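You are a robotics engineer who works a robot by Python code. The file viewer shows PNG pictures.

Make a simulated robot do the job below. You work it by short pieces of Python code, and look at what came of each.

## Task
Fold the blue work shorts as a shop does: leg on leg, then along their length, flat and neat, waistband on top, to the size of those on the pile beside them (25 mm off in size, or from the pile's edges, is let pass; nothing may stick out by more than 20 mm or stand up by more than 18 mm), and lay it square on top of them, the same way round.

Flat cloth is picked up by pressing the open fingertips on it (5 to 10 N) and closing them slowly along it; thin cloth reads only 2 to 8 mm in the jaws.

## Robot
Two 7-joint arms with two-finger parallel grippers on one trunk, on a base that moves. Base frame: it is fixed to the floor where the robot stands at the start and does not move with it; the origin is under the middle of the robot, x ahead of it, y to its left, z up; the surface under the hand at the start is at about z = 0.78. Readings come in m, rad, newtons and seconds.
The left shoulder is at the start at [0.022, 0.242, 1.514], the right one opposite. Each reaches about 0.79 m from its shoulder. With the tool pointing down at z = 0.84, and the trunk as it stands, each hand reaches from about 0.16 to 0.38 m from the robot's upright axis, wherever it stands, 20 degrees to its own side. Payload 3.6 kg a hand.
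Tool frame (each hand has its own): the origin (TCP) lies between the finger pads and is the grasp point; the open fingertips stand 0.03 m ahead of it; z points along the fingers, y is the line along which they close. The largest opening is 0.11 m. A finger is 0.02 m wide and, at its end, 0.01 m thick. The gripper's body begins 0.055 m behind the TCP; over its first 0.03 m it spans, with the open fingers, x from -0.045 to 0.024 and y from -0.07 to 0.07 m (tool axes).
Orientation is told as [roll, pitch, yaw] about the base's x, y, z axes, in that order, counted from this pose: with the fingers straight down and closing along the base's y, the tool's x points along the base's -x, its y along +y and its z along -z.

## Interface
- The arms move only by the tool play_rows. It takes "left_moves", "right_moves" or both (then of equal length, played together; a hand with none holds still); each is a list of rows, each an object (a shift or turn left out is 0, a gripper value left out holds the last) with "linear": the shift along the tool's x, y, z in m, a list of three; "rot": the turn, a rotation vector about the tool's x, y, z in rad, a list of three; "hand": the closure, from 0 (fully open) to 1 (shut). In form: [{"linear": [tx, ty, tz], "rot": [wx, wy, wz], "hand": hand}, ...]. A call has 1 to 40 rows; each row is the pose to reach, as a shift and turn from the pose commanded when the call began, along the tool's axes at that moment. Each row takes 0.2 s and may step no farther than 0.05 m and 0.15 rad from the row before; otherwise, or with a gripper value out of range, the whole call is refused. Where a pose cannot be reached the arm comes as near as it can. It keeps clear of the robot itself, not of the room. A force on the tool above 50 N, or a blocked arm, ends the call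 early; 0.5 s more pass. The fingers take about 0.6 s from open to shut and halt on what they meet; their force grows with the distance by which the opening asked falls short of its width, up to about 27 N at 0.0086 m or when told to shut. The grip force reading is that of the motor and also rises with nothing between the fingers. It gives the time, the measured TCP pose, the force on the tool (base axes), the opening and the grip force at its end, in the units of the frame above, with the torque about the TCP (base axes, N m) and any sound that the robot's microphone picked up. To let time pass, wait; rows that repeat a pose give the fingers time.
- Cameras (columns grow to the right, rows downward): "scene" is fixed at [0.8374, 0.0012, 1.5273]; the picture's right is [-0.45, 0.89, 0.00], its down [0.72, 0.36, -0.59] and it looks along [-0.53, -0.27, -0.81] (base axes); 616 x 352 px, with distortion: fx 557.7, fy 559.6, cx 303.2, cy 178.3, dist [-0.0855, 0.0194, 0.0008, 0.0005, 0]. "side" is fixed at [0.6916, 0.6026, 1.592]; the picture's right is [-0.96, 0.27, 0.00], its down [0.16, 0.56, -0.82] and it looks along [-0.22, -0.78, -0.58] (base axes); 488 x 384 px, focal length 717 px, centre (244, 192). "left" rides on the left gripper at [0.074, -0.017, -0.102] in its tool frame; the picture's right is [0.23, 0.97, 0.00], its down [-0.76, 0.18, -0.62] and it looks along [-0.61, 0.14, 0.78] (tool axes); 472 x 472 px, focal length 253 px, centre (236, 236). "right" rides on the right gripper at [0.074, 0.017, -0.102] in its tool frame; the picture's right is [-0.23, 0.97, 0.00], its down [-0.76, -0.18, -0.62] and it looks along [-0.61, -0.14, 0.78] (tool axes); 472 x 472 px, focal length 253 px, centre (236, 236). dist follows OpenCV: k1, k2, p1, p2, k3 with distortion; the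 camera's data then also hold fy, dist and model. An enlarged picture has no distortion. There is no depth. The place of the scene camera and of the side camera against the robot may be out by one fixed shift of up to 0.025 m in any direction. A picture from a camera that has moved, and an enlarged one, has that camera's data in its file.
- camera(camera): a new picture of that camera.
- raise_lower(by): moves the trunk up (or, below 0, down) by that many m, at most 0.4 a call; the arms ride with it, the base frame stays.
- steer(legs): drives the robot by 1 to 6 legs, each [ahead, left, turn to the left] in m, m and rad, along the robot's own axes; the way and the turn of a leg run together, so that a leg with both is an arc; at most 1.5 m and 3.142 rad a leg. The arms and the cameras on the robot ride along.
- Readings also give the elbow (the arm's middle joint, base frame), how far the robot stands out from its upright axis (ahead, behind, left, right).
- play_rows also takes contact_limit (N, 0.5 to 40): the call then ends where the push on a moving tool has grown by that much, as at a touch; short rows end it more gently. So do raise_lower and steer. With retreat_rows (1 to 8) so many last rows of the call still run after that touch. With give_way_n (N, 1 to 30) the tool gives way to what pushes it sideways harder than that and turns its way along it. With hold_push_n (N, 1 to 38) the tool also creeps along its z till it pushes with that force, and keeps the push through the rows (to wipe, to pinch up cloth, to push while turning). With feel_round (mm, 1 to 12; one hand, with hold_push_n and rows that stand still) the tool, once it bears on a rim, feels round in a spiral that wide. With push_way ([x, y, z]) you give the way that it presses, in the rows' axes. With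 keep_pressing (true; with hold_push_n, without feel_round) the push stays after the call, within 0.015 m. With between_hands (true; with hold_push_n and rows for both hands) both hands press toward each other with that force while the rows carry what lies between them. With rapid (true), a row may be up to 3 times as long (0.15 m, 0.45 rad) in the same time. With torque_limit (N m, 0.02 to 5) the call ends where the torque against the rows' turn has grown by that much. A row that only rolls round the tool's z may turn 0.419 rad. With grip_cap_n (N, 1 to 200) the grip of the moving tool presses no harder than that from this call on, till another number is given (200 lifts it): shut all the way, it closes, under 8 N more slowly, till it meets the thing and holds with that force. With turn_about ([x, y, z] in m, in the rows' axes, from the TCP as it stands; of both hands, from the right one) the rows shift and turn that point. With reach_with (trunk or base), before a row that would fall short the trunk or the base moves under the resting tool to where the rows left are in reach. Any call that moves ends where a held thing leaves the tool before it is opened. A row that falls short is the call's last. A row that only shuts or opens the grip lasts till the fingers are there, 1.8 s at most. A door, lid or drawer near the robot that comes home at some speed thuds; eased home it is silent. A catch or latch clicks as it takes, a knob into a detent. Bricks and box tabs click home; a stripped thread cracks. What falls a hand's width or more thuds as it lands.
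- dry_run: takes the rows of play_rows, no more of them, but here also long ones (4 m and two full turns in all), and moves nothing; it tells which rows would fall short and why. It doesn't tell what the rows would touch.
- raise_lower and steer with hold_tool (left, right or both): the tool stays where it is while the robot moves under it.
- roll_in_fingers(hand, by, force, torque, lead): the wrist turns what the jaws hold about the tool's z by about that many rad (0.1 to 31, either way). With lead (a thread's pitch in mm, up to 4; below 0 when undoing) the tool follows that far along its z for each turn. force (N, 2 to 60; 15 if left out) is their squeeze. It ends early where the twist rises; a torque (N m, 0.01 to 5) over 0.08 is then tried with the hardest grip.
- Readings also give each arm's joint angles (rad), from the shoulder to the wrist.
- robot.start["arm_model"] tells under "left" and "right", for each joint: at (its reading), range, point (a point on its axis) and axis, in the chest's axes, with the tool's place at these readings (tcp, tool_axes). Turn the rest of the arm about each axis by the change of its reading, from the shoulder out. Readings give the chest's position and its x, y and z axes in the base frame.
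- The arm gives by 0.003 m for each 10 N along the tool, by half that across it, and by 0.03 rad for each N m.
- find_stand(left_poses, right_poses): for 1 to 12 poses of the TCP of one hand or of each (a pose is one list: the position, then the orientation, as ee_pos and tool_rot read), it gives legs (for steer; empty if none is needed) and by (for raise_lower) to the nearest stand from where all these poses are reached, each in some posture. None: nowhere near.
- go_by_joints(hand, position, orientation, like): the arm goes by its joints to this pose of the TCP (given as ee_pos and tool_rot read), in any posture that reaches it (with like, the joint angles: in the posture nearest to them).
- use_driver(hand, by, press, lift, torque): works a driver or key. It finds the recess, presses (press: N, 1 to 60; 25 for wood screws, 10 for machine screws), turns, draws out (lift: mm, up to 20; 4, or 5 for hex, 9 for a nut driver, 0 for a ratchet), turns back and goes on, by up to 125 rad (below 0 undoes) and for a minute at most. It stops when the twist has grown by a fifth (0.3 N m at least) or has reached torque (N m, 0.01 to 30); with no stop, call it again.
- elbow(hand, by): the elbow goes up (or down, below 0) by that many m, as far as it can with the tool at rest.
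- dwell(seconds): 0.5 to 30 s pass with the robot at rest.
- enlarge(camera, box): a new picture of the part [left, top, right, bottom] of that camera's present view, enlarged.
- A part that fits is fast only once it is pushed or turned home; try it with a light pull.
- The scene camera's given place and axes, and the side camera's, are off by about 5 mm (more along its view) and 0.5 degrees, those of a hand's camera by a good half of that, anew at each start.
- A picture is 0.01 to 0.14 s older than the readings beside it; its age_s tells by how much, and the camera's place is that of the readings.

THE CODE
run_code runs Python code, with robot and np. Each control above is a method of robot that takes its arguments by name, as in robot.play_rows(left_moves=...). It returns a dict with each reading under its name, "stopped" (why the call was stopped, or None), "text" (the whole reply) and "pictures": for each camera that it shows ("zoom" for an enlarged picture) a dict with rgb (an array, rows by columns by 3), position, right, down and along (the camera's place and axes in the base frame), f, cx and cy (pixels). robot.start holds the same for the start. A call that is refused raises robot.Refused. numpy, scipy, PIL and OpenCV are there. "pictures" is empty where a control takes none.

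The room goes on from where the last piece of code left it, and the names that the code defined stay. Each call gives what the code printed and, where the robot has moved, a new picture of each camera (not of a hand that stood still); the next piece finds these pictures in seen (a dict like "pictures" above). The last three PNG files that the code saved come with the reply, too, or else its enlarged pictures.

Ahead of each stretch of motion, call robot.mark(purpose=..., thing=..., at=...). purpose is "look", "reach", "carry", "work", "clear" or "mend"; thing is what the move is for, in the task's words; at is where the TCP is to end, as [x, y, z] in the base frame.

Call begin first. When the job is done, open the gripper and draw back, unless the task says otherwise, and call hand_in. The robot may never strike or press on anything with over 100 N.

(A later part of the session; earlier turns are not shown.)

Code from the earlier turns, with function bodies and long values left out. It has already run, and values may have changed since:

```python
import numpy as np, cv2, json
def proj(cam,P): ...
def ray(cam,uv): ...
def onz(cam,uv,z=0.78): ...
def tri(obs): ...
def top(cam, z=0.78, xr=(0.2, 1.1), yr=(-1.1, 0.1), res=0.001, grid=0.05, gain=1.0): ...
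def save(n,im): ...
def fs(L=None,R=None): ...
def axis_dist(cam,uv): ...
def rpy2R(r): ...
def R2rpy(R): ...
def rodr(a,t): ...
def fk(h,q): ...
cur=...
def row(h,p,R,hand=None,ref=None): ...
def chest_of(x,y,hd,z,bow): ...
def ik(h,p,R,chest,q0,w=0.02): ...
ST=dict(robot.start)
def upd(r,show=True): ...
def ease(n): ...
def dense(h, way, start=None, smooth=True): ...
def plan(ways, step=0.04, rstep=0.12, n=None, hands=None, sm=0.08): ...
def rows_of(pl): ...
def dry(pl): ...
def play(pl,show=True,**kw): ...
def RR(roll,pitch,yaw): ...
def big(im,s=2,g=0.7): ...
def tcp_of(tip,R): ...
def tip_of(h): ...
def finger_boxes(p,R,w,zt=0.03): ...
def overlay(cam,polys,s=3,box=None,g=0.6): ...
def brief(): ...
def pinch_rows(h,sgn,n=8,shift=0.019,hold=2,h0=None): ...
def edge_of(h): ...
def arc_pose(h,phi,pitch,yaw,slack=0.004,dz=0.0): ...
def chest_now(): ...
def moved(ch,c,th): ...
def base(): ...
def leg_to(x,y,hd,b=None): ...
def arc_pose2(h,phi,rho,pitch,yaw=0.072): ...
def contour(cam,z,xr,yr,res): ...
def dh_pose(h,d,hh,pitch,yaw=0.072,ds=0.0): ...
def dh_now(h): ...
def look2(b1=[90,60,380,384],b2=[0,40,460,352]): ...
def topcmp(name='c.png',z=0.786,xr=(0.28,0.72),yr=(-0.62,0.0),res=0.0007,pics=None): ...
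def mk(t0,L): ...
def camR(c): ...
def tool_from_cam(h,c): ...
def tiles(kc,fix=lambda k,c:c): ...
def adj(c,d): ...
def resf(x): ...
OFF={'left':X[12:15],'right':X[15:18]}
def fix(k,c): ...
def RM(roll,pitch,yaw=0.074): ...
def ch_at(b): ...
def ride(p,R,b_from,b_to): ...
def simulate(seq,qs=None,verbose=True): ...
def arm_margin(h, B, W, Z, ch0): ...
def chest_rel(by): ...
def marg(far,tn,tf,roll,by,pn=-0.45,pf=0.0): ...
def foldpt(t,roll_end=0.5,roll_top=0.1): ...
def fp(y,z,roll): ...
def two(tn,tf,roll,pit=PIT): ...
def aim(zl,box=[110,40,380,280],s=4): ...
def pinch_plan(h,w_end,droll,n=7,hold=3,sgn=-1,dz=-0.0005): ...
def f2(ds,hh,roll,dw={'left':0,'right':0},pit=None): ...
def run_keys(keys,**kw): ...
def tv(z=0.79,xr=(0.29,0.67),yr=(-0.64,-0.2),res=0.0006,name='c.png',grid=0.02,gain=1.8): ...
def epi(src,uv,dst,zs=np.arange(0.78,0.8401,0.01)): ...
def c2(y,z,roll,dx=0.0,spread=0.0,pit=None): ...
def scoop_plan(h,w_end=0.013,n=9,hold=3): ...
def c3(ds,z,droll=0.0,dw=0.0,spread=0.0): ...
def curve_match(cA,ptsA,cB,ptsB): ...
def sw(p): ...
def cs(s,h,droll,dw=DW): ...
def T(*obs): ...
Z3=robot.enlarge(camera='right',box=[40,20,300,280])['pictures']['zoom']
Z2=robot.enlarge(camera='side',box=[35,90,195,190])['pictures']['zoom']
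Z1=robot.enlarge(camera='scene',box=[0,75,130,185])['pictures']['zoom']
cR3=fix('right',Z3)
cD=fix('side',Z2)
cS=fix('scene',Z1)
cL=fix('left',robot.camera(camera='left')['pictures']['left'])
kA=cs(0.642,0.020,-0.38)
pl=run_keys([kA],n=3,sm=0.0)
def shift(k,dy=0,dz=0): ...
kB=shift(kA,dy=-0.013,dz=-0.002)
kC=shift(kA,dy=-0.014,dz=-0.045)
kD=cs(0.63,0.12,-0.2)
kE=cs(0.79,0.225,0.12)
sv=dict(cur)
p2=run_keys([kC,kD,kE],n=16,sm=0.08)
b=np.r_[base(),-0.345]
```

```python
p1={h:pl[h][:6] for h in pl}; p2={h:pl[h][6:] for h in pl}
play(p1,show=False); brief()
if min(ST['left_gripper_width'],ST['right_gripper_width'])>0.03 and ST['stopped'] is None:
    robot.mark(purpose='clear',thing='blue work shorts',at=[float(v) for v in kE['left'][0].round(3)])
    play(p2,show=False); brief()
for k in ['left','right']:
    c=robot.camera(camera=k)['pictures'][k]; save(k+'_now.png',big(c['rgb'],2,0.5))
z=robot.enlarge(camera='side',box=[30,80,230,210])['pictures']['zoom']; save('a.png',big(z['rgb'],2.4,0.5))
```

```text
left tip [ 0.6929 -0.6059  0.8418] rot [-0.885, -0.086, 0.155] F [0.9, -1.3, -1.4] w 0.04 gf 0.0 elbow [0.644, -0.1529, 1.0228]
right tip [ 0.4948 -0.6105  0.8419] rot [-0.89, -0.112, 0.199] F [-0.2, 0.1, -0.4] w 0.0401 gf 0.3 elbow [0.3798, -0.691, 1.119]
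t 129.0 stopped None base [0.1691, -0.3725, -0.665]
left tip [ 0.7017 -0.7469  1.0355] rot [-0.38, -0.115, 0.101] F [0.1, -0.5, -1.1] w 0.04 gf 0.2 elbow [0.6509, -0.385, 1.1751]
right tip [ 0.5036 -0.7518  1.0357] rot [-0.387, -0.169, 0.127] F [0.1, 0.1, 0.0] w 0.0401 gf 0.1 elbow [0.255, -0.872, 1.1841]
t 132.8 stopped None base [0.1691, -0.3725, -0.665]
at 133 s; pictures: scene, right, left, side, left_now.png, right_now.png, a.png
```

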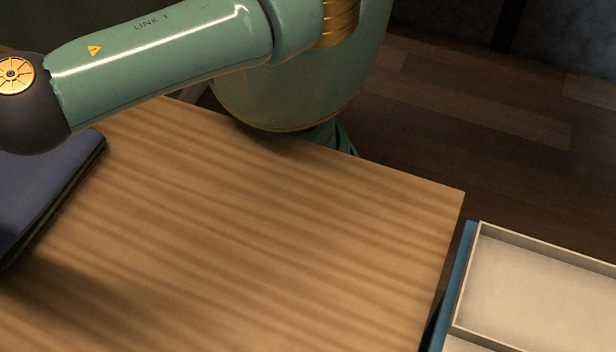

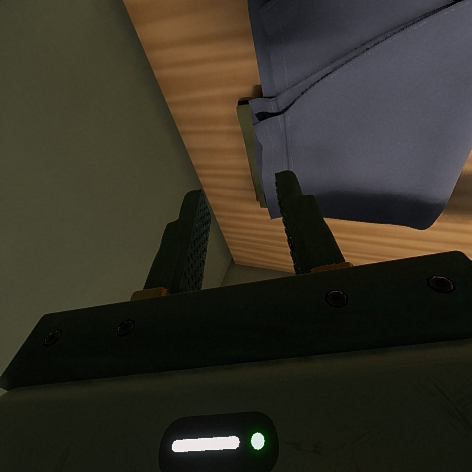

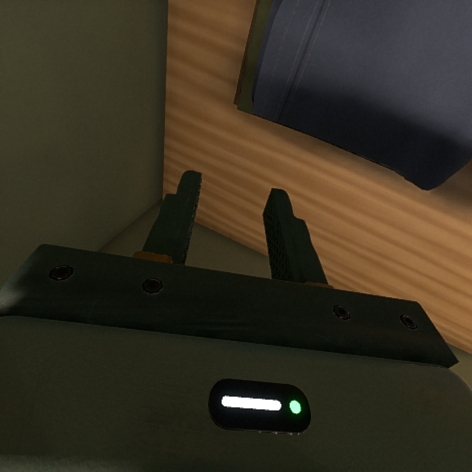

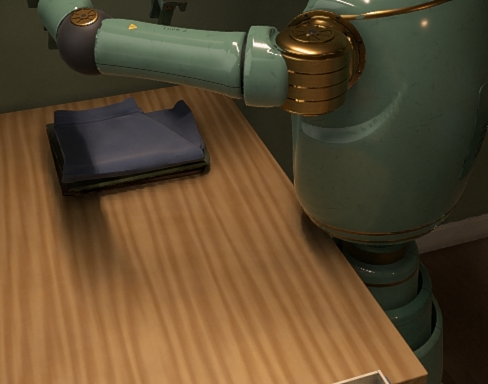

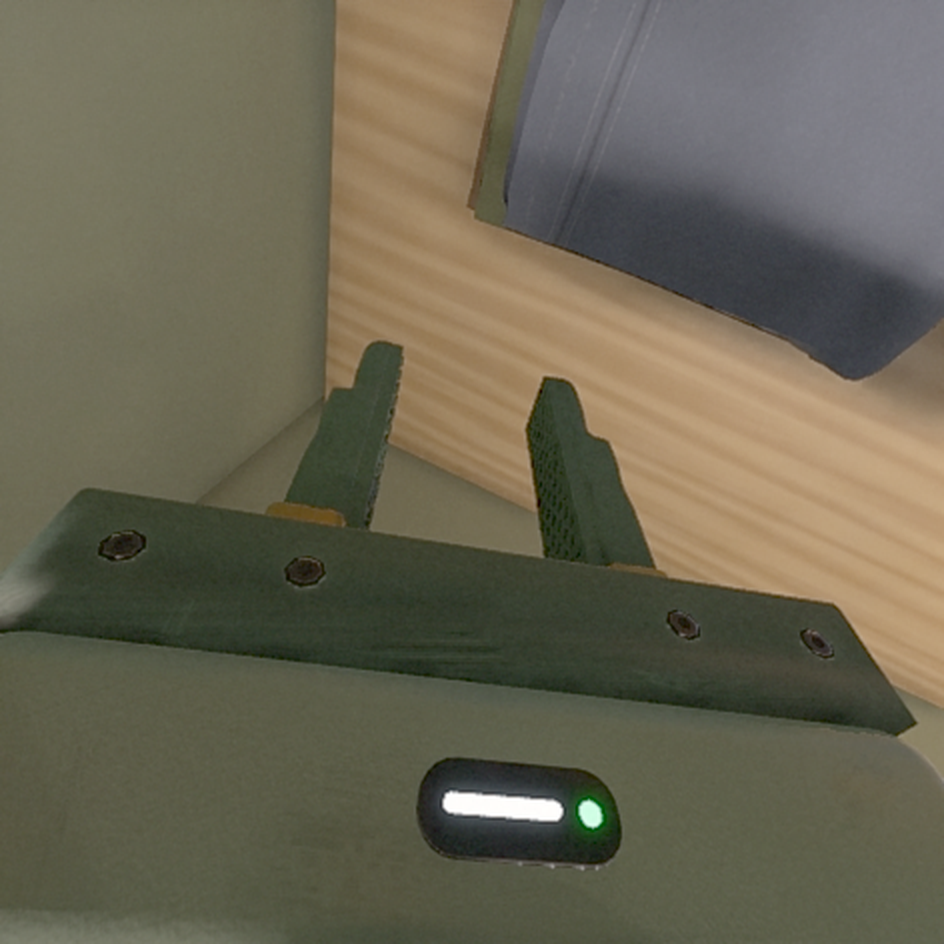

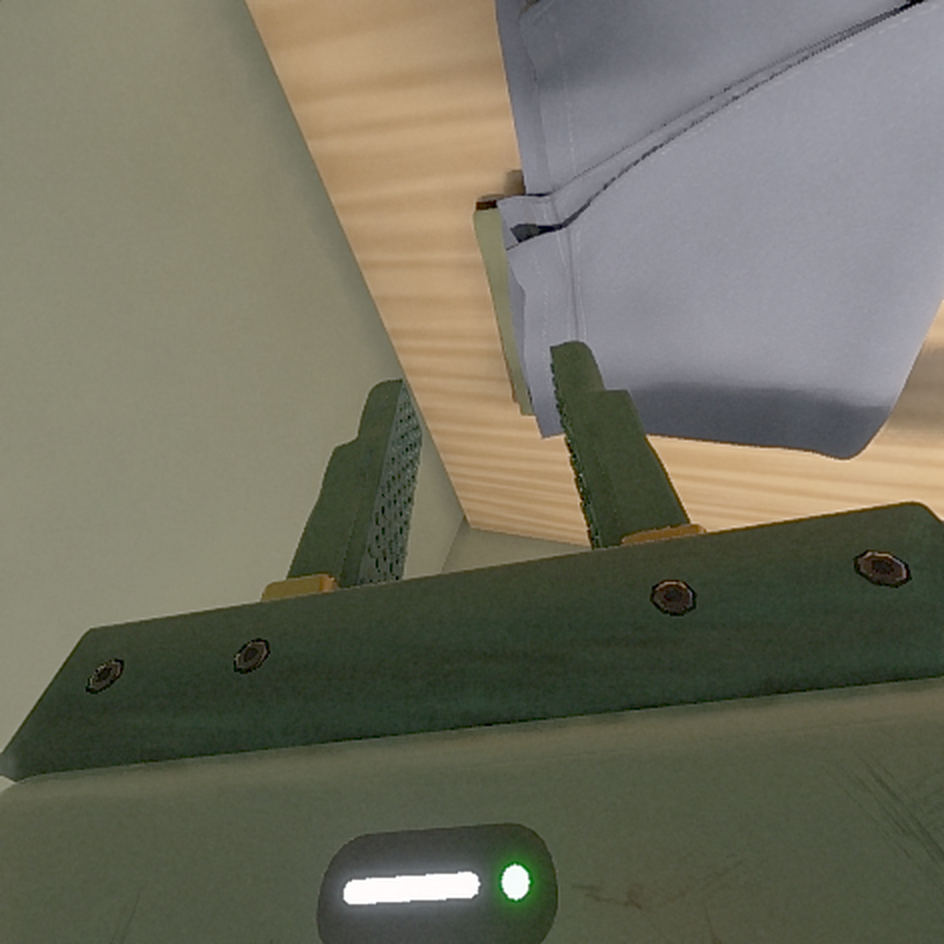

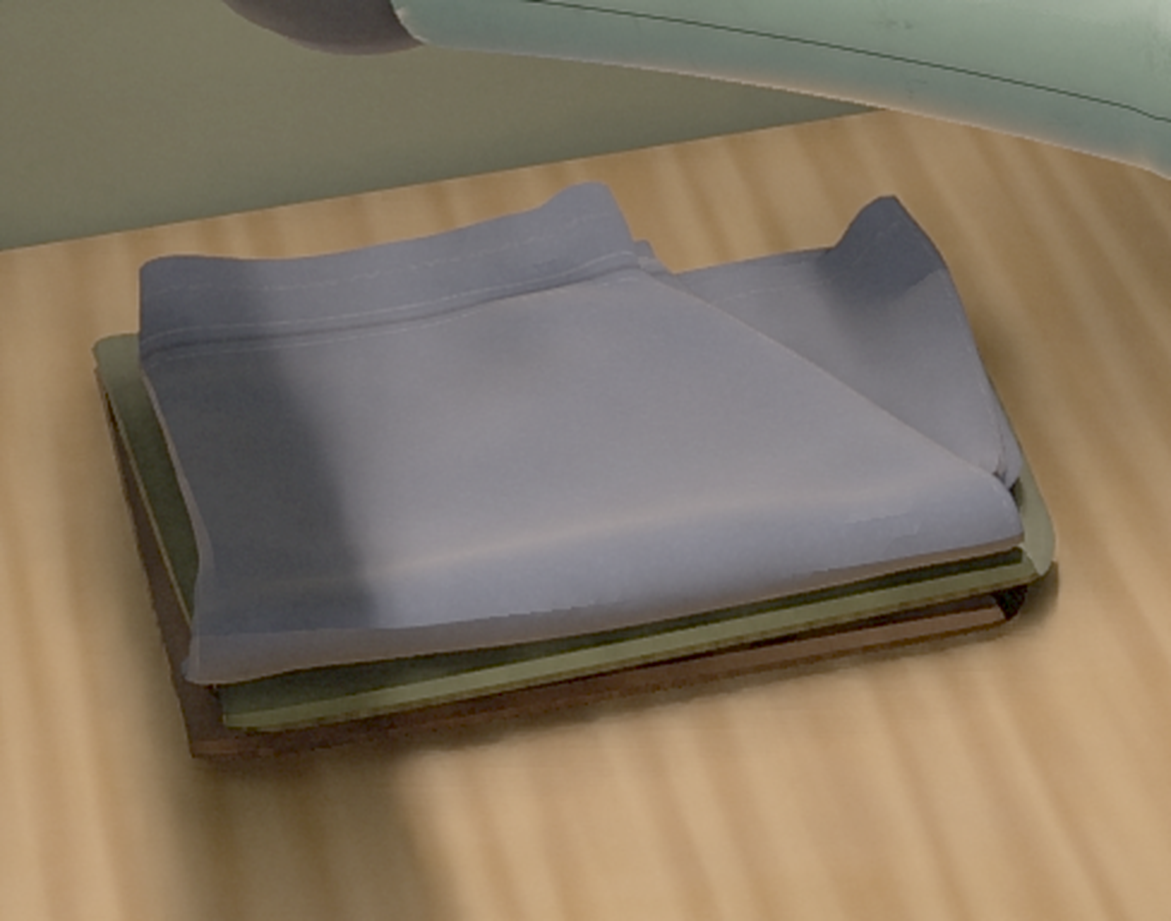

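```python
ZD=robot.enlarge(camera='side',box=[30,80,230,210])['pictures']['zoom']; cD=fix('side',ZD)
ZR=robot.enlarge(camera='right',box=[200,0,440,240])['pictures']['zoom']; cR3=fix('right',ZR); save('b.png',big(ZR['rgb'],2.2,0.5))
ZL=robot.enlarge(camera='left',box=[220,0,472,252])['pictures']['zoom']; cL=fix('left',ZL); save('c.png',big(ZL['rgb'],2.2,0.5))
Z2=robot.enlarge(camera='side',box=[115,88,205,148])['pictures']['zoom']; save('a.png',big(Z2['rgb'],2.4,0.5))
```

```text
at 133 s; pictures: b.png, c.png, a.png
```

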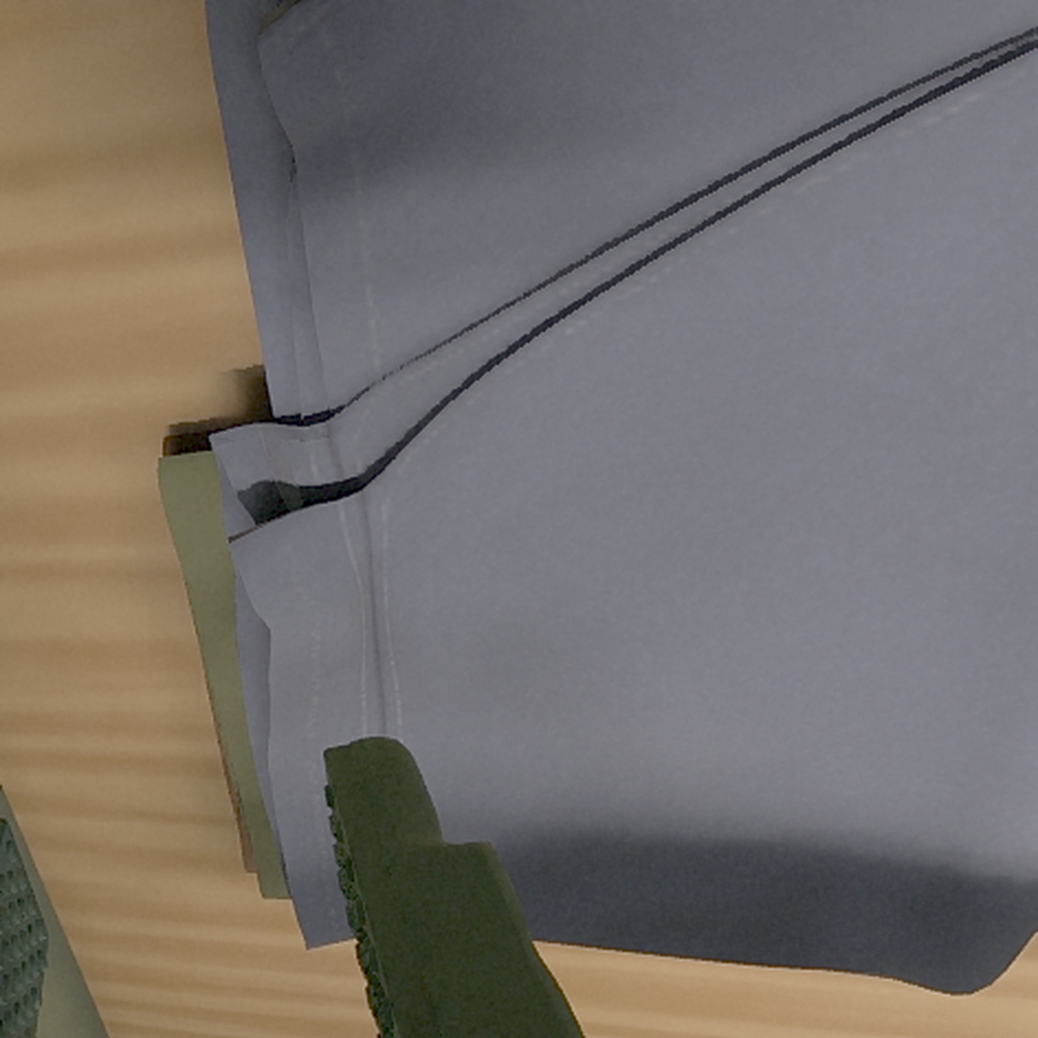

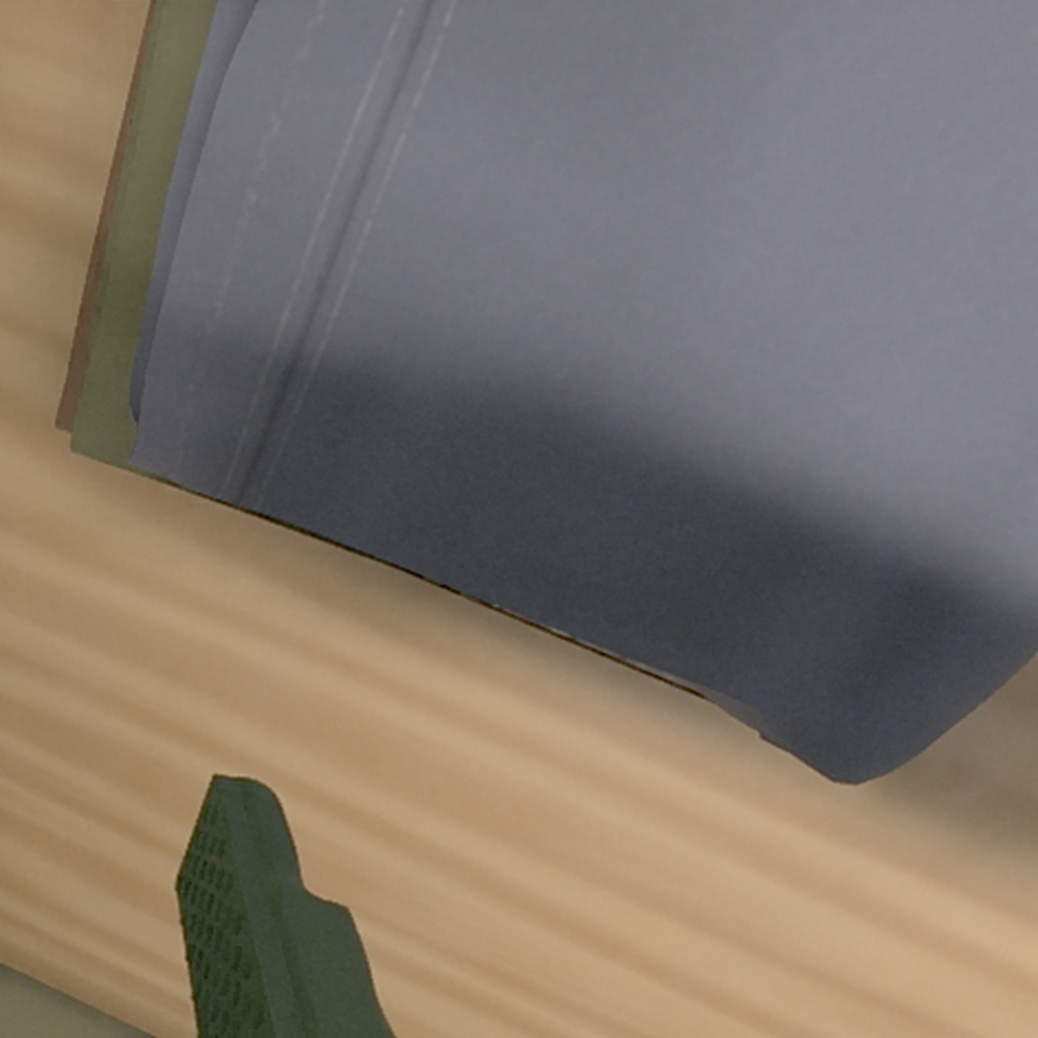

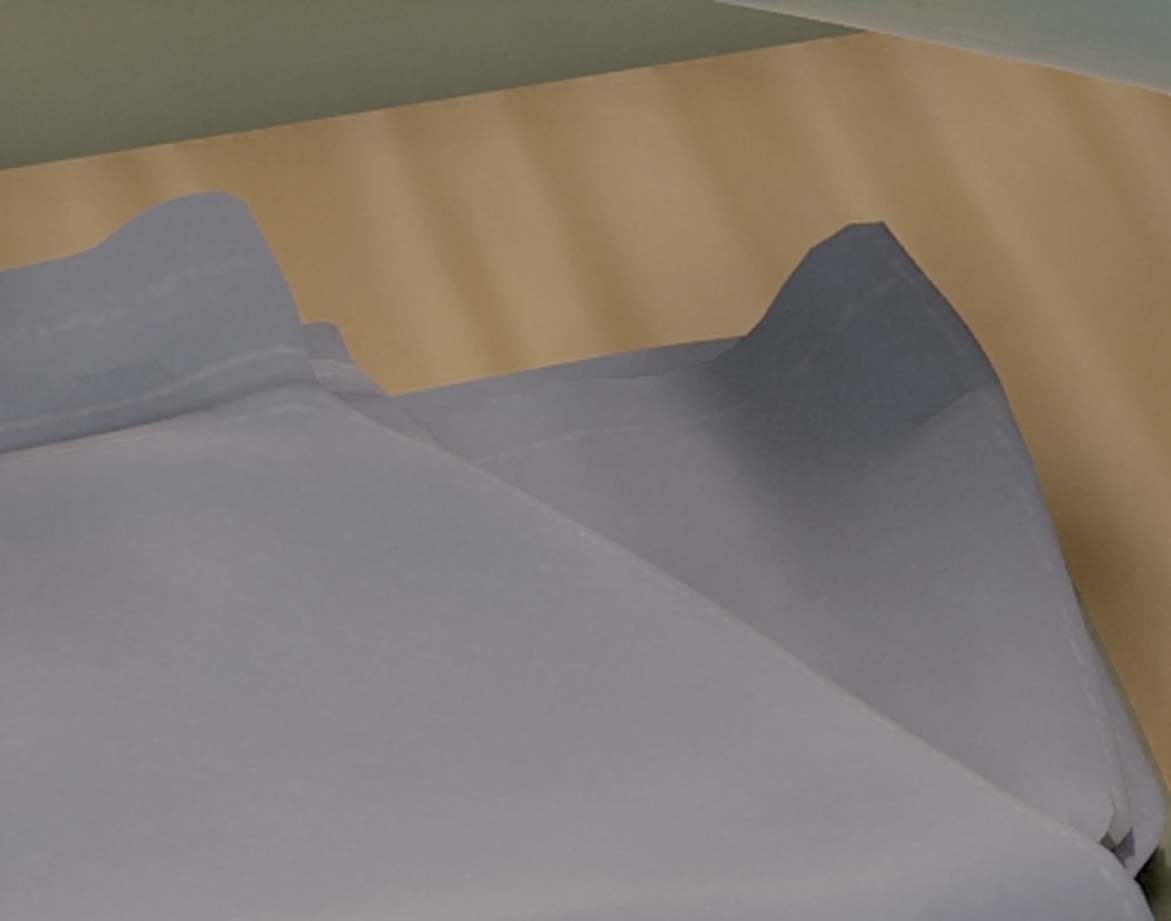

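```python
cD2=fix('side',Z2)
def CM(cA,ptsA,kA_,cB,ptsB,kB_):
    ptsB=np.array(ptsB,float); t=np.linspace(0,len(ptsB)-1,400)
    PB=np.c_[np.interp(t,range(len(ptsB)),ptsB[:,0]),np.interp(t,range(len(ptsB)),ptsB[:,1])]
    for a in ptsA:
        res=[tri([(cA,np.array(a)/kA_),(cB,b/kB_)]) for b in PB]; i=int(np.argmin([r[1][0] for r in res]))
        print('  ',a,sw(res[i][0]).round(3),round(res[i][1][0],4),PB[i].round())
print('band near top corner',T((cR3,(230,541),2.2),(cD2,(240,198),2.4)))
print('band kink',T((cR3,(270,628),2.2),(cD2,(100,245),2.4)))
print('band near seam',T((cR3,(362,492),2.2),(cD2,(315,378),2.4)))
print('lower band corner',T((cR3,(210,433),2.2),(cD2,(333,323),2.4)))
print('band far corner',T((cR3,(307,947),2.2),(cD,(141,265),2.4),(cL,(131,463),2.2)))
print('far seam',T((cD,(139,350),2.4),(cL,(238,503),2.2)))
print('olive far corner',T((cR3,(262,897),2.2),(cD,(94,348),2.4),(cL,(71,450),2.2)))
print('band edge');CM(cD,[(200,256),(280,260),(360,248),(440,232)],2.4,cL,[(131,463),(150,350),(175,230),(205,120),(230,55),(258,0)],2.2)
print('band edge R');CM(cD,[(200,256),(280,260),(360,248),(440,232),(520,212)],2.4,cR3,[(230,541),(255,605),(270,628),(268,750),(278,850),(307,947)],2.2)
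print('seam');CM(cD,[(200,337),(280,333),(360,326),(440,313)],2.4,cL,[(238,503),(290,380),(330,270),(385,110),(428,0)],2.2)
print('seam R');CM(cD,[(360,326),(440,313),(520,291),(600,268)],2.4,cR3,[(362,492),(372,560),(378,650),(385,735)],2.2)
print('waist near edge');CM(cD2,[(400,430),(500,482),(600,540),(700,598),(800,662),(900,730)],2.4,cR3,[(362,492),(390,465),(470,390),(560,325),(700,238),(850,145),(1038,48)],2.2)
print('hem edge');CM(cD2,[(520,392),(600,378),(680,373),(740,340),(780,290),(810,250)],2.4,cR3,[(330,412),(310,300),(295,165),(270,100),(258,40),(300,0)],2.2)
print('outer hem edge');CM(cD2,[(400,396),(500,377),(600,357),(740,337)],2.4,cR3,[(272,415),(255,310),(232,170),(205,0)],2.2)
```

```text
band near top corner (array([0.84 , 0.504, 0.855]), array([0.0009, 0.0009]))
band kink (array([0.831, 0.53 , 0.856]), array([0.0001, 0.0001]))
band near seam (array([0.805, 0.5  , 0.839]), array([0.0008, 0.0008]))
lower band corner (array([0.853, 0.488, 0.822]), array([0.0009, 0.0009]))
band far corner (array([0.841, 0.671, 0.852]), array([0.0026, 0.0031, 0.005 ]))
far seam (array([0.815, 0.677, 0.831]), array([0.0043, 0.0043]))
olive far corner (array([0.877, 0.692, 0.804]), array([0.0035, 0.0028, 0.0057]))
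band edge
   (200, 256) [0.845 0.653 0.851] 0.0 [140. 411.]
   (280, 260) [0.849 0.625 0.841] 0.0001 [164. 284.]
   (360, 248) [0.849 0.596 0.841] 0.0 [198. 145.]
   (440, 232) [0.842 0.567 0.846] 0.0005 [258.   0.]
band edge R
   (200, 256) [0.841 0.653 0.853] 0.0 [296. 912.]
   (280, 260) [0.848 0.625 0.842] 0.0 [277. 837.]
   (360, 248) [0.845 0.596 0.843] 0.0 [271. 777.]
   (440, 232) [0.84  0.567 0.847] 0.0001 [269. 714.]
   (520, 212) [0.833 0.538 0.854] 0.0 [270. 648.]
seam
   (200, 337) [0.812 0.659 0.836] 0.0 [255. 464.]
   (280, 333) [0.81  0.632 0.833] 0.0001 [298. 358.]
   (360, 326) [0.81  0.603 0.831] 0.0001 [343. 232.]
   (440, 313) [0.81  0.574 0.831] 0.0 [395.  85.]
seam R
   (360, 326) [0.812 0.599 0.825] 0.0064 [385. 735.]
   (440, 313) [0.806 0.575 0.833] 0.0 [383. 710.]
   (520, 291) [0.805 0.546 0.838] 0.0 [377. 638.]
   (600, 268) [0.803 0.516 0.842] 0.0 [371. 555.]
waist near edge
   (400, 430) [0.792 0.49  0.835] 0.0 [410. 446.]
   (500, 482) [0.775 0.478 0.832] 0.0 [477. 385.]
   (600, 540) [0.754 0.466 0.83 ] 0.0001 [565. 322.]
   (700, 598) [0.732 0.455 0.83 ] 0.0 [673. 255.]
   (800, 662) [0.71  0.445 0.828] 0.0001 [795. 179.]
   (900, 730) [0.686 0.435 0.827] 0.0 [942.  98.]
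hem edge
   (520, 392) [0.817 0.465 0.824] 0.0 [317. 338.]
   (600, 378) [0.818 0.451 0.823] 0.0 [308. 278.]
   (680, 373) [0.819 0.437 0.822] 0.0 [300. 212.]
   (740, 340) [0.817 0.427 0.827] 0.0 [295. 168.]
   (780, 290) [0.816 0.42  0.836] 0.0 [286. 141.]
   (810, 250) [0.815 0.414 0.843] 0.0 [278. 120.]
outer hem edge
   (400, 396) [0.835 0.482 0.817] 0.0 [270. 400.]
   (500, 377) [0.835 0.465 0.817] 0.0 [259. 334.]
   (600, 357) [0.835 0.447 0.818] 0.0 [247. 262.]
   (740, 337) [0.836 0.422 0.817] 0.0001 [228. 147.]
at 133 s; pictures: none, as the robot has not moved
```

```python
Za=robot.enlarge(camera='side',box=[150,125,225,185])['pictures']['zoom']; save('a.png',big(Za['rgb'],2.4,0.5))
Zb=robot.enlarge(camera='scene',box=[20,115,130,185])['pictures']['zoom']; save('b.png',big(Zb['rgb'],2,0.45))
Zc=robot.enlarge(camera='side',box=[45,145,125,205])['pictures']['zoom']; save('c.png',big(Zc['rgb'],2.4,0.45))
```

```text
at 133 s; pictures: a.png, b.png, c.png
```

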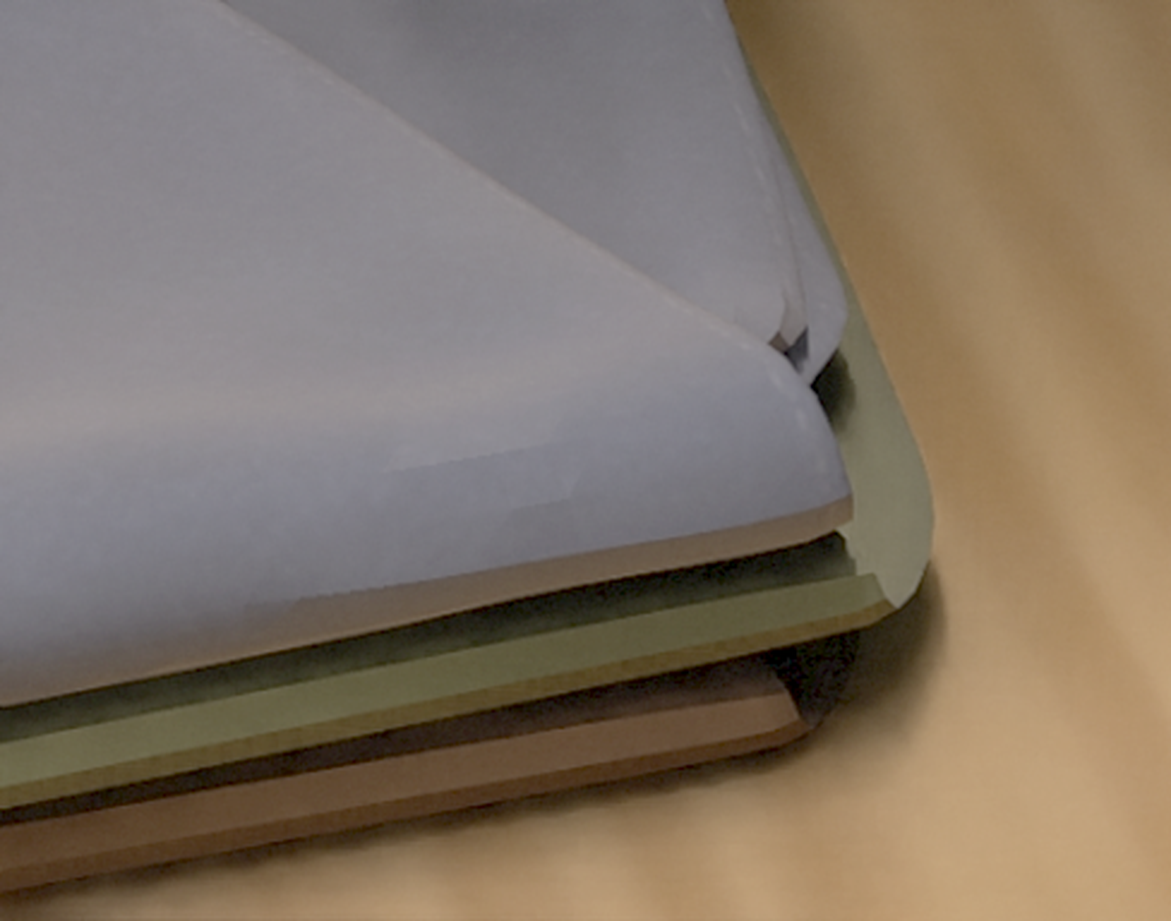

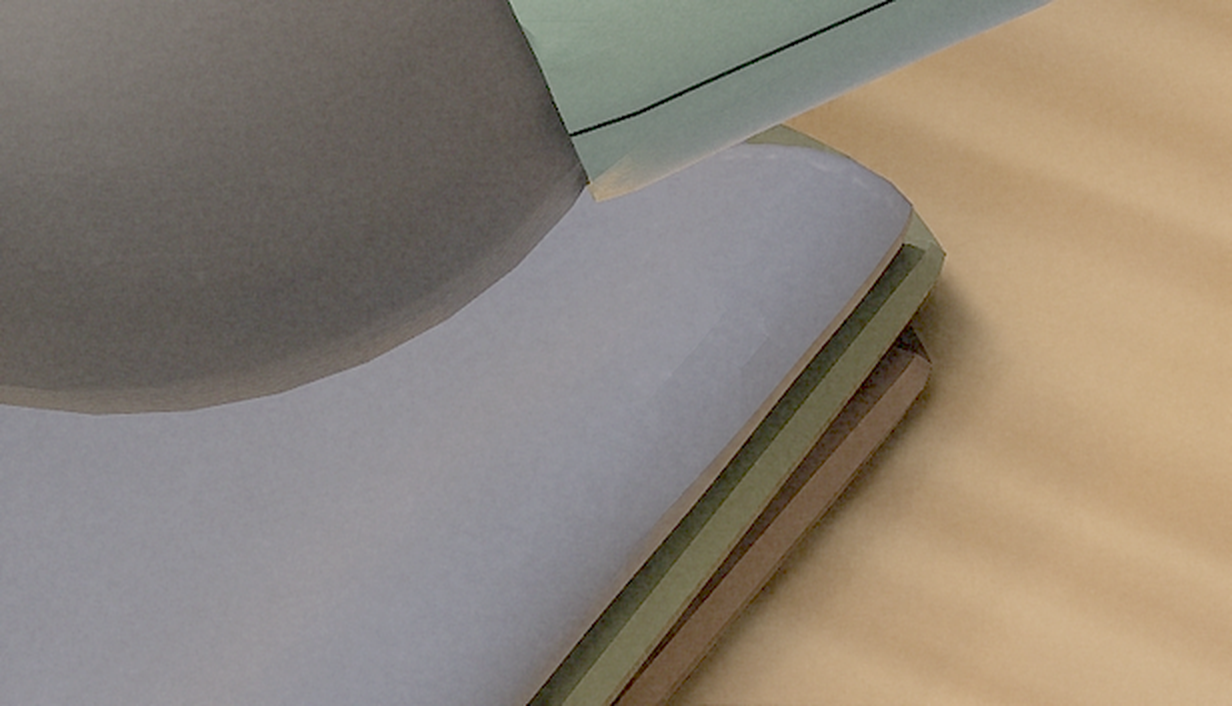

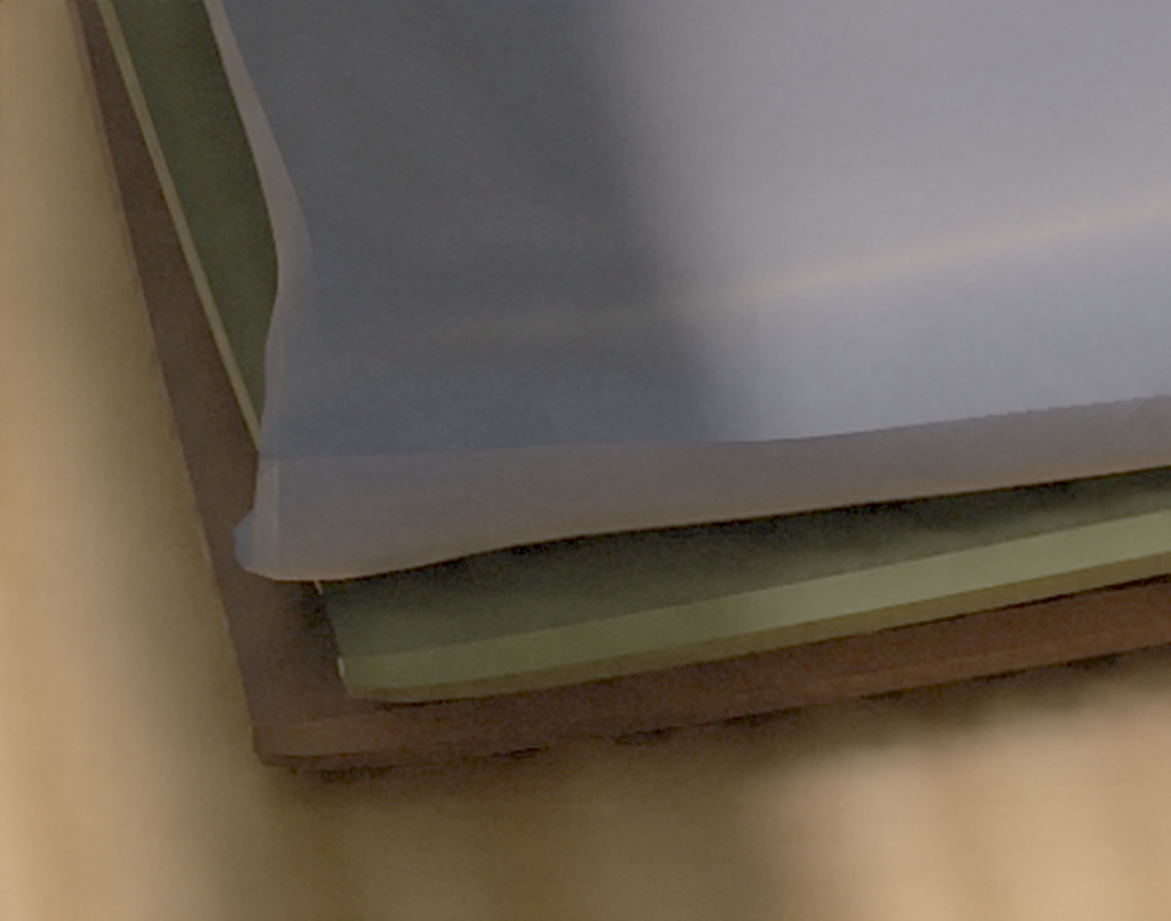

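```python
ca=fix('side',Za); cb=fix('scene',Zb); cc=fix('side',Zc)
print('fold near apex',T((ca,(851,495),2.4),(cb,(913,208),2)))
print('olive near apex',T((ca,(897,608),2.4),(cb,(946,255),2)))
print('near edge of loop');CM(cb,[(720,148),(760,142),(810,147),(855,162),(890,183)],2,ca,[(600,247),(700,305),(770,347),(800,375),(825,415),(843,460),(851,495)],2.4)
print('far edge');CM(cc,[(222,0),(262,100),(295,190),(312,260),(292,330),(275,400),(270,460),(245,520),(236,550)],2.4,cL,[(238,503),(400,565),(550,625),(700,682),(760,710),(800,760),(850,783),(900,760),(960,712),(1038,655)],2.2)
for uv in [(850,783),(900,762),(960,712),(1038,655)]:
    print(uv,[sw(onz(cL,np.array(uv)/2.2,z)).round(3).tolist() for z in(0.815,0.825,0.835)])
cRf=fix('right',robot.camera(camera='right')['pictures']['right'])
for uv in [(850,458),(880,425),(910,370),(940,305)]:
    print(uv,[sw(onz(cRf,np.array(uv)/2,z)).round(3).tolist() for z in(0.815,0.825,0.835)])
```

```text
fold near apex (array([0.61 , 0.414, 0.824]), array([0.0002, 0.0002]))
olive near apex (array([0.616, 0.407, 0.801]), array([0.0003, 0.0003]))
near edge of loop
   (720, 148) [0.666 0.402 0.802] 0.0 [819. 405.]
   (760, 142) [0.636 0.417 0.831] 0.0 [772. 349.]
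   (810, 147) [0.618 0.422 0.843] 0.0 [770. 347.]
   (855, 162) [0.587 0.439 0.871] 0.0 [699. 305.]
   (890, 183) [0.612 0.415 0.829] 0.0 [840. 452.]
far edge
   (222, 0) [0.765 0.676 0.819] 0.0001 [395. 563.]
   (262, 100) [0.729 0.675 0.823] 0.0 [507. 608.]
   (295, 190) [0.701 0.674 0.826] 0.0 [602. 645.]
   (312, 260) [0.685 0.674 0.824] 0.0 [656. 665.]
   (292, 330) [0.687 0.678 0.813] 0.0 [642. 660.]
   (275, 400) [0.687 0.682 0.802] 0.0 [632. 656.]
   (270, 460) [0.683 0.684 0.796] 0.0001 [642. 660.]
   (245, 520) [0.689 0.689 0.783] 0.0 [615. 650.]
   (236, 550) [0.69  0.691 0.777] 0.0 [609. 647.]
(850, 783) [[0.618, 0.688, 0.815], [0.622, 0.685, 0.825], [0.626, 0.681, 0.835]]
(900, 762) [[0.611, 0.678, 0.815], [0.616, 0.674, 0.825], [0.62, 0.671, 0.835]]
(960, 712) [[0.609, 0.66, 0.815], [0.613, 0.657, 0.825], [0.618, 0.654, 0.835]]
(1038, 655) [[0.604, 0.641, 0.815], [0.609, 0.638, 0.825], [0.613, 0.636, 0.835]]
(850, 458) [[0.607, 0.706, 0.815], [0.611, 0.695, 0.825], [0.614, 0.684, 0.835]]
(880, 425) [[0.599, 0.669, 0.815], [0.603, 0.659, 0.825], [0.607, 0.649, 0.835]]
(910, 370) [[0.598, 0.619, 0.815], [0.602, 0.61, 0.825], [0.606, 0.602, 0.835]]
(940, 305) [[0.6, 0.571, 0.815], [0.604, 0.564, 0.825], [0.608, 0.558, 0.835]]
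at 133 s; pictures: none, as the robot has not moved
```

```python
def P_(s,w,z): return np.array([0.065*s+0.998*w,-0.998*s+0.065*w,z])/np.array([1.000229,1.000229,1])
def K(h,s,w,z,roll,pitch,yaw=0.074):
    R=RM(roll,pitch,yaw); return (tcp_of(P_(s,w,z)-OFF[h],R),R)
print(OFF, sw(P_(0.85,0.6,0.8)))
print([j['range'] for j in robot.start['arm_model']['right']['joints']] if 'joints' in robot.start['arm_model']['right'] else robot.start['arm_model']['right'])
b=np.r_[base(),-0.345]
k1a={'left':K('left',0.838,0.59,0.865,-0.25,-0.1),'right':K('right',0.803,0.416,0.865,-0.15,-0.05)}
k1b={'left':K('left',0.852,0.59,0.812,-0.25,-0.1),'right':K('right',0.817,0.402,0.805,-0.15,-0.05)}
k2a={'left':K('left',0.836,0.662,0.87,-0.25,-0.05),'right':K('right',0.832,0.517,0.872,-0.25,-0.2)}
k2b={'left':K('left',0.852,0.664,0.812,-0.25,-0.05),'right':K('right',0.852,0.512,0.812,-0.25,-0.2)}
simulate([('now',b,cur),('1a',b,k1a),('1b',b,k1b),('2a',b,k2a),('2b',b,k2b)]);
```

```text
{'left': array([ 0.00072027,  0.00244241, -0.00237371]), 'right': array([-0.00104097, -0.00184449,  0.00143462])} [0.85 0.6  0.8 ]
{'at': [1.07163, 0.97546, -1.91271, 1.41983, 1.57254, -0.92293, 0.83287], 'range': [[-1.15192, 2.96706], [-0.40143, 2.56563], [-2.56563, 2.56563], [0.03491, 2.51327], [-2.86234, 2.86234], [-2.86234, 2.86234], [-3.00197, 3.00197]], 'point': [[0.0195, -0.1733, 0.0003], [0.0195, -0.2414, 0.0003], [0.0656, -0.3189, -0.0248], [0.1884, -0.4843, -0.1028], [0.2549, -0.4739, -0.1722], [0.371, -0.396, -0.3093], [0.3714, -0.3962, -0.3643]], 'axis': [[0.0, -1.0, 0.0002], [-0.4785, -0.0002, -0.8781], [0.4924, -0.828, -0.2681], [0.6945, 0.1881, 0.6945], [0.5927, 0.3976, -0.7004], [0.6486, -0.5791, -0.4939], [0.0063, -0.0037, -1.0]], 'slides': [False, False, False, False, False, False, False], 'tcp':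 [0.3722, -0.3967, -0.4993], 'tool_axes': [[-0.9999, -0.0083, -0.0063], [-0.0082, 1.0, -0.0038], [0.0063, -0.0037, -1.0]]}
now   left  err 0.0000 dist 0.530 elbow [ 0.65 -0.39  1.17] ymin -0.39 zmin 1.17 wrist(chest) [0.5  0.08 0.15] q [ 1.73  0.24 -1.32  1.19  1.85 -1.73  2.21]
now   right err 0.0000 dist 0.389 elbow [ 0.26 -0.87  1.18] ymin -0.87 zmin 1.18 wrist(chest) [ 0.34 -0.06  0.12] q [ 1.77  0.41 -1.38  1.93  2.17 -2.4   1.59]
1a    left  err 0.0001 dist 0.575 elbow [ 0.58 -0.46  1.1 ] ymin -0.46 zmin 1.10 wrist(chest) [ 0.53 -0.02 -0.  ] q [ 1.51 -0.09 -1.44  0.8   1.63 -1.52  2.09]
1a    right err 0.0000 dist 0.405 elbow [ 0.2  -0.87  1.04] ymin -0.88 zmin 1.04 wrist(chest) [ 0.4  -0.11 -0.02] q [ 1.25  0.52 -1.25  1.87  1.81 -2.21  1.25]
1b    left  err 0.0001 dist 0.598 elbow [ 0.53 -0.49  1.08] ymin -0.49 zmin 1.08 wrist(chest) [ 0.55 -0.03 -0.06] q [ 1.44 -0.26 -1.44  0.43  1.56 -1.34  1.86]
1b    right err 0.0000 dist 0.415 elbow [ 0.17 -0.86  1.01] ymin -0.87 zmin 1.01 wrist(chest) [ 0.41 -0.13 -0.08] q [ 1.09  0.56 -1.22  1.82  1.58 -2.07  1.08]
2a    left  err 0.0036 dist 0.603 elbow [ 0.54 -0.49  1.12] ymin -0.50 zmin 1.09 wrist(chest) [0.59 0.04 0.01] q [ 1.56 -0.25 -1.3   0.19  1.7  -1.43  1.58]
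2a    right err 0.0000 dist 0.470 elbow [ 0.25 -0.84  1.03] ymin -0.86 zmin 1.01 wrist(chest) [ 0.46 -0.07 -0.02] q [ 1.24  0.32 -1.17  1.55  1.47 -2.04  0.96]
2b    left  err 0.0267 dist 0.602 elbow [ 0.55 -0.48  1.09] ymin -0.49 zmin 1.09 wrist(chest) [ 0.58  0.04 -0.05] q [ 1.44 -0.2  -1.27  0.32  1.53 -1.31  1.62]
2b    right err 0.0000 dist 0.488 elbow [ 0.24 -0.83  1.01] ymin -0.84 zmin 1.01 wrist(chest) [ 0.48 -0.09 -0.07] q [ 1.15  0.33 -1.18  1.45  1.3  -1.85  0.8 ]
at 133 s; pictures: none, as the robot has not moved
```

```python
k1a={'left':K('left',0.838,0.59,0.868,-0.5,-0.15),'right':K('right',0.803,0.416,0.868,-0.15,-0.05)}
k1b={'left':K('left',0.854,0.59,0.816,-0.5,-0.15),'right':K('right',0.817,0.402,0.805,-0.15,-0.05)}
k2a={'left':K('left',0.836,0.662,0.872,-0.62,-0.2),'right':K('right',0.832,0.517,0.872,-0.1,-0.25)}
k2b={'left':K('left',0.853,0.664,0.816,-0.62,-0.2),'right':K('right',0.852,0.512,0.812,-0.1,-0.25)}
simulate([('now',b,cur),('1a',b,k1a),('1b',b,k1b),('2a',b,k2a),('2b',b,k2b)]);
pa=run_keys([k1a],hands={'left':1.0,'right':1.0},n=10); print(dry(pa))
```

```text
now   left  err 0.0000 dist 0.530 elbow [ 0.65 -0.39  1.17] ymin -0.39 zmin 1.17 wrist(chest) [0.5  0.08 0.15] q [ 1.73  0.24 -1.32  1.19  1.85 -1.73  2.21]
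now   right err 0.0000 dist 0.389 elbow [ 0.26 -0.87  1.18] ymin -0.87 zmin 1.18 wrist(chest) [ 0.34 -0.06  0.12] q [ 1.77  0.41 -1.38  1.93  2.17 -2.4   1.59]
1a    left  err 0.0000 dist 0.529 elbow [ 0.62 -0.41  1.08] ymin -0.41 zmin 1.08 wrist(chest) [ 0.49  0.01 -0.03] q [ 1.43  0.12 -1.44  1.2   1.33 -1.3   2.28]
1a    right err 0.0000 dist 0.404 elbow [ 0.2  -0.87  1.05] ymin -0.88 zmin 1.05 wrist(chest) [ 0.4  -0.11 -0.02] q [ 1.26  0.52 -1.26  1.87  1.82 -2.21  1.26]
1b    left  err 0.0000 dist 0.556 elbow [ 0.59 -0.43  1.06] ymin -0.43 zmin 1.06 wrist(chest) [ 0.51 -0.   -0.08] q [ 1.36  0.02 -1.46  0.99  1.26 -1.16  2.16]
1b    right err 0.0000 dist 0.415 elbow [ 0.17 -0.86  1.01] ymin -0.87 zmin 1.01 wrist(chest) [ 0.41 -0.13 -0.08] q [ 1.09  0.56 -1.22  1.82  1.58 -2.07  1.08]
2a    left  err 0.0000 dist 0.536 elbow [ 0.63 -0.38  1.07] ymin -0.42 zmin 1.06 wrist(chest) [ 0.53  0.07 -0.04] q [ 1.41  0.21 -1.41  1.14  1.24 -1.1   2.12]
2a    right err 0.0000 dist 0.472 elbow [ 0.24 -0.84  1.03] ymin -0.86 zmin 1.01 wrist(chest) [ 0.47 -0.1  -0.01] q [ 1.21  0.36 -1.08  1.54  1.53 -1.94  0.85]
2b    left  err 0.0000 dist 0.567 elbow [ 0.61 -0.41  1.05] ymin -0.41 zmin 1.05 wrist(chest) [ 0.55  0.06 -0.09] q [ 1.34  0.09 -1.42  0.89  1.19 -0.93  1.97]
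2b    right err 0.0000 dist 0.491 elbow [ 0.23 -0.84  1.  ] ymin -0.84 zmin 1.00 wrist(chest) [ 0.49 -0.12 -0.07] q [ 1.11  0.37 -1.07  1.43  1.37 -1.76  0.68]
every row is in reach
at 133 s; pictures: scene, side
```

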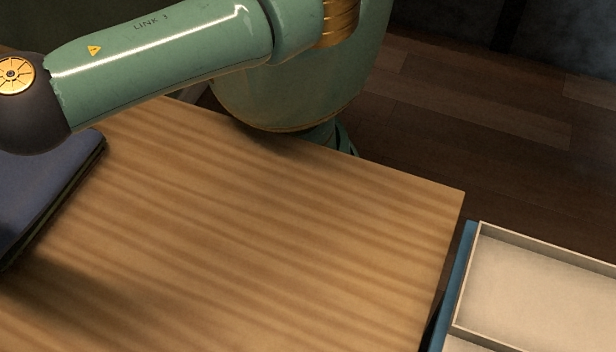

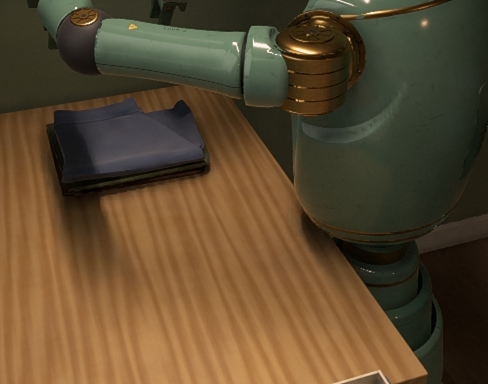

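```python
k1a={'left':K('left',0.836,0.655,0.874,-0.6,-0.2),'right':K('right',0.803,0.416,0.866,-0.15,-0.05)}
k1m={'left':K('left',0.848,0.657,0.833,-0.6,-0.2),'right':K('right',0.813,0.406,0.823,-0.15,-0.05)}
k1b={'left':K('left',0.854,0.658,0.812,-0.6,-0.2),'right':K('right',0.818,0.402,0.802,-0.15,-0.05)}
pa=run_keys([k1a,k1m],hands={'left':1.0,'right':1.0},n=13); print(dry(pa))
robot.mark(purpose='work',thing='blue work shorts (smooth waistband and hem flat)',at=[float(v) for v in k1b['left'][0].round(3)])
play(pa,show=False); brief()
if ST['stopped'] is None:
    pb=run_keys([k1b],n=5,sm=0.0)
    play(pb,show=False,contact_limit=5); brief()
    print([sw(tip_of(h)+OFF[h]).round(4) for h in['left','right']])
for k in ['left','right']:
    c=robot.camera(camera=k)['pictures'][k]; save(k+'_now.png',big(c['rgb'],2,0.5))
```

```text
every row is in reach
left tip [ 0.7102 -0.8056  0.8357] rot [-0.608, -0.164, 0.183] F [0.6, -1.0, -0.7] w 0.0 gf 21.4 elbow [0.613, -0.4039, 1.0539]
right tip [ 0.4581 -0.7826  0.8223] rot [-0.15, -0.045, 0.078] F [-0.4, 0.1, 0.9] w 0.0 gf 20.1 elbow [0.1818, -0.8691, 1.0199]
t 135.8 stopped None base [0.1691, -0.3725, -0.665]
left tip [ 0.7106 -0.8074  0.8301] rot [-0.609, -0.164, 0.183] F [0.6, -1.0, -0.7] w 0.0 gf 20.6 elbow [0.6101, -0.4071, 1.0519]
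right tip [ 0.4578 -0.7833  0.8183] rot [-0.148, -0.047, 0.08] F [-1.0, 0.8, 3.6] w 0.0 gf 20.3 elbow [0.1811, -0.8692, 1.018]
t 137.0 stopped stopped in row 3 (right hand): the force on the tool changed by as much as was asked; the commanded pose now lies on the row's line, as far along as the tool got base [0.1691, -0.3725, -0.665]
[array([0.8496, 0.6575, 0.8277]), array([0.8133, 0.4049, 0.8197])]
at 137 s; pictures: scene, right, left, side, left_now.png, right_now.png
```

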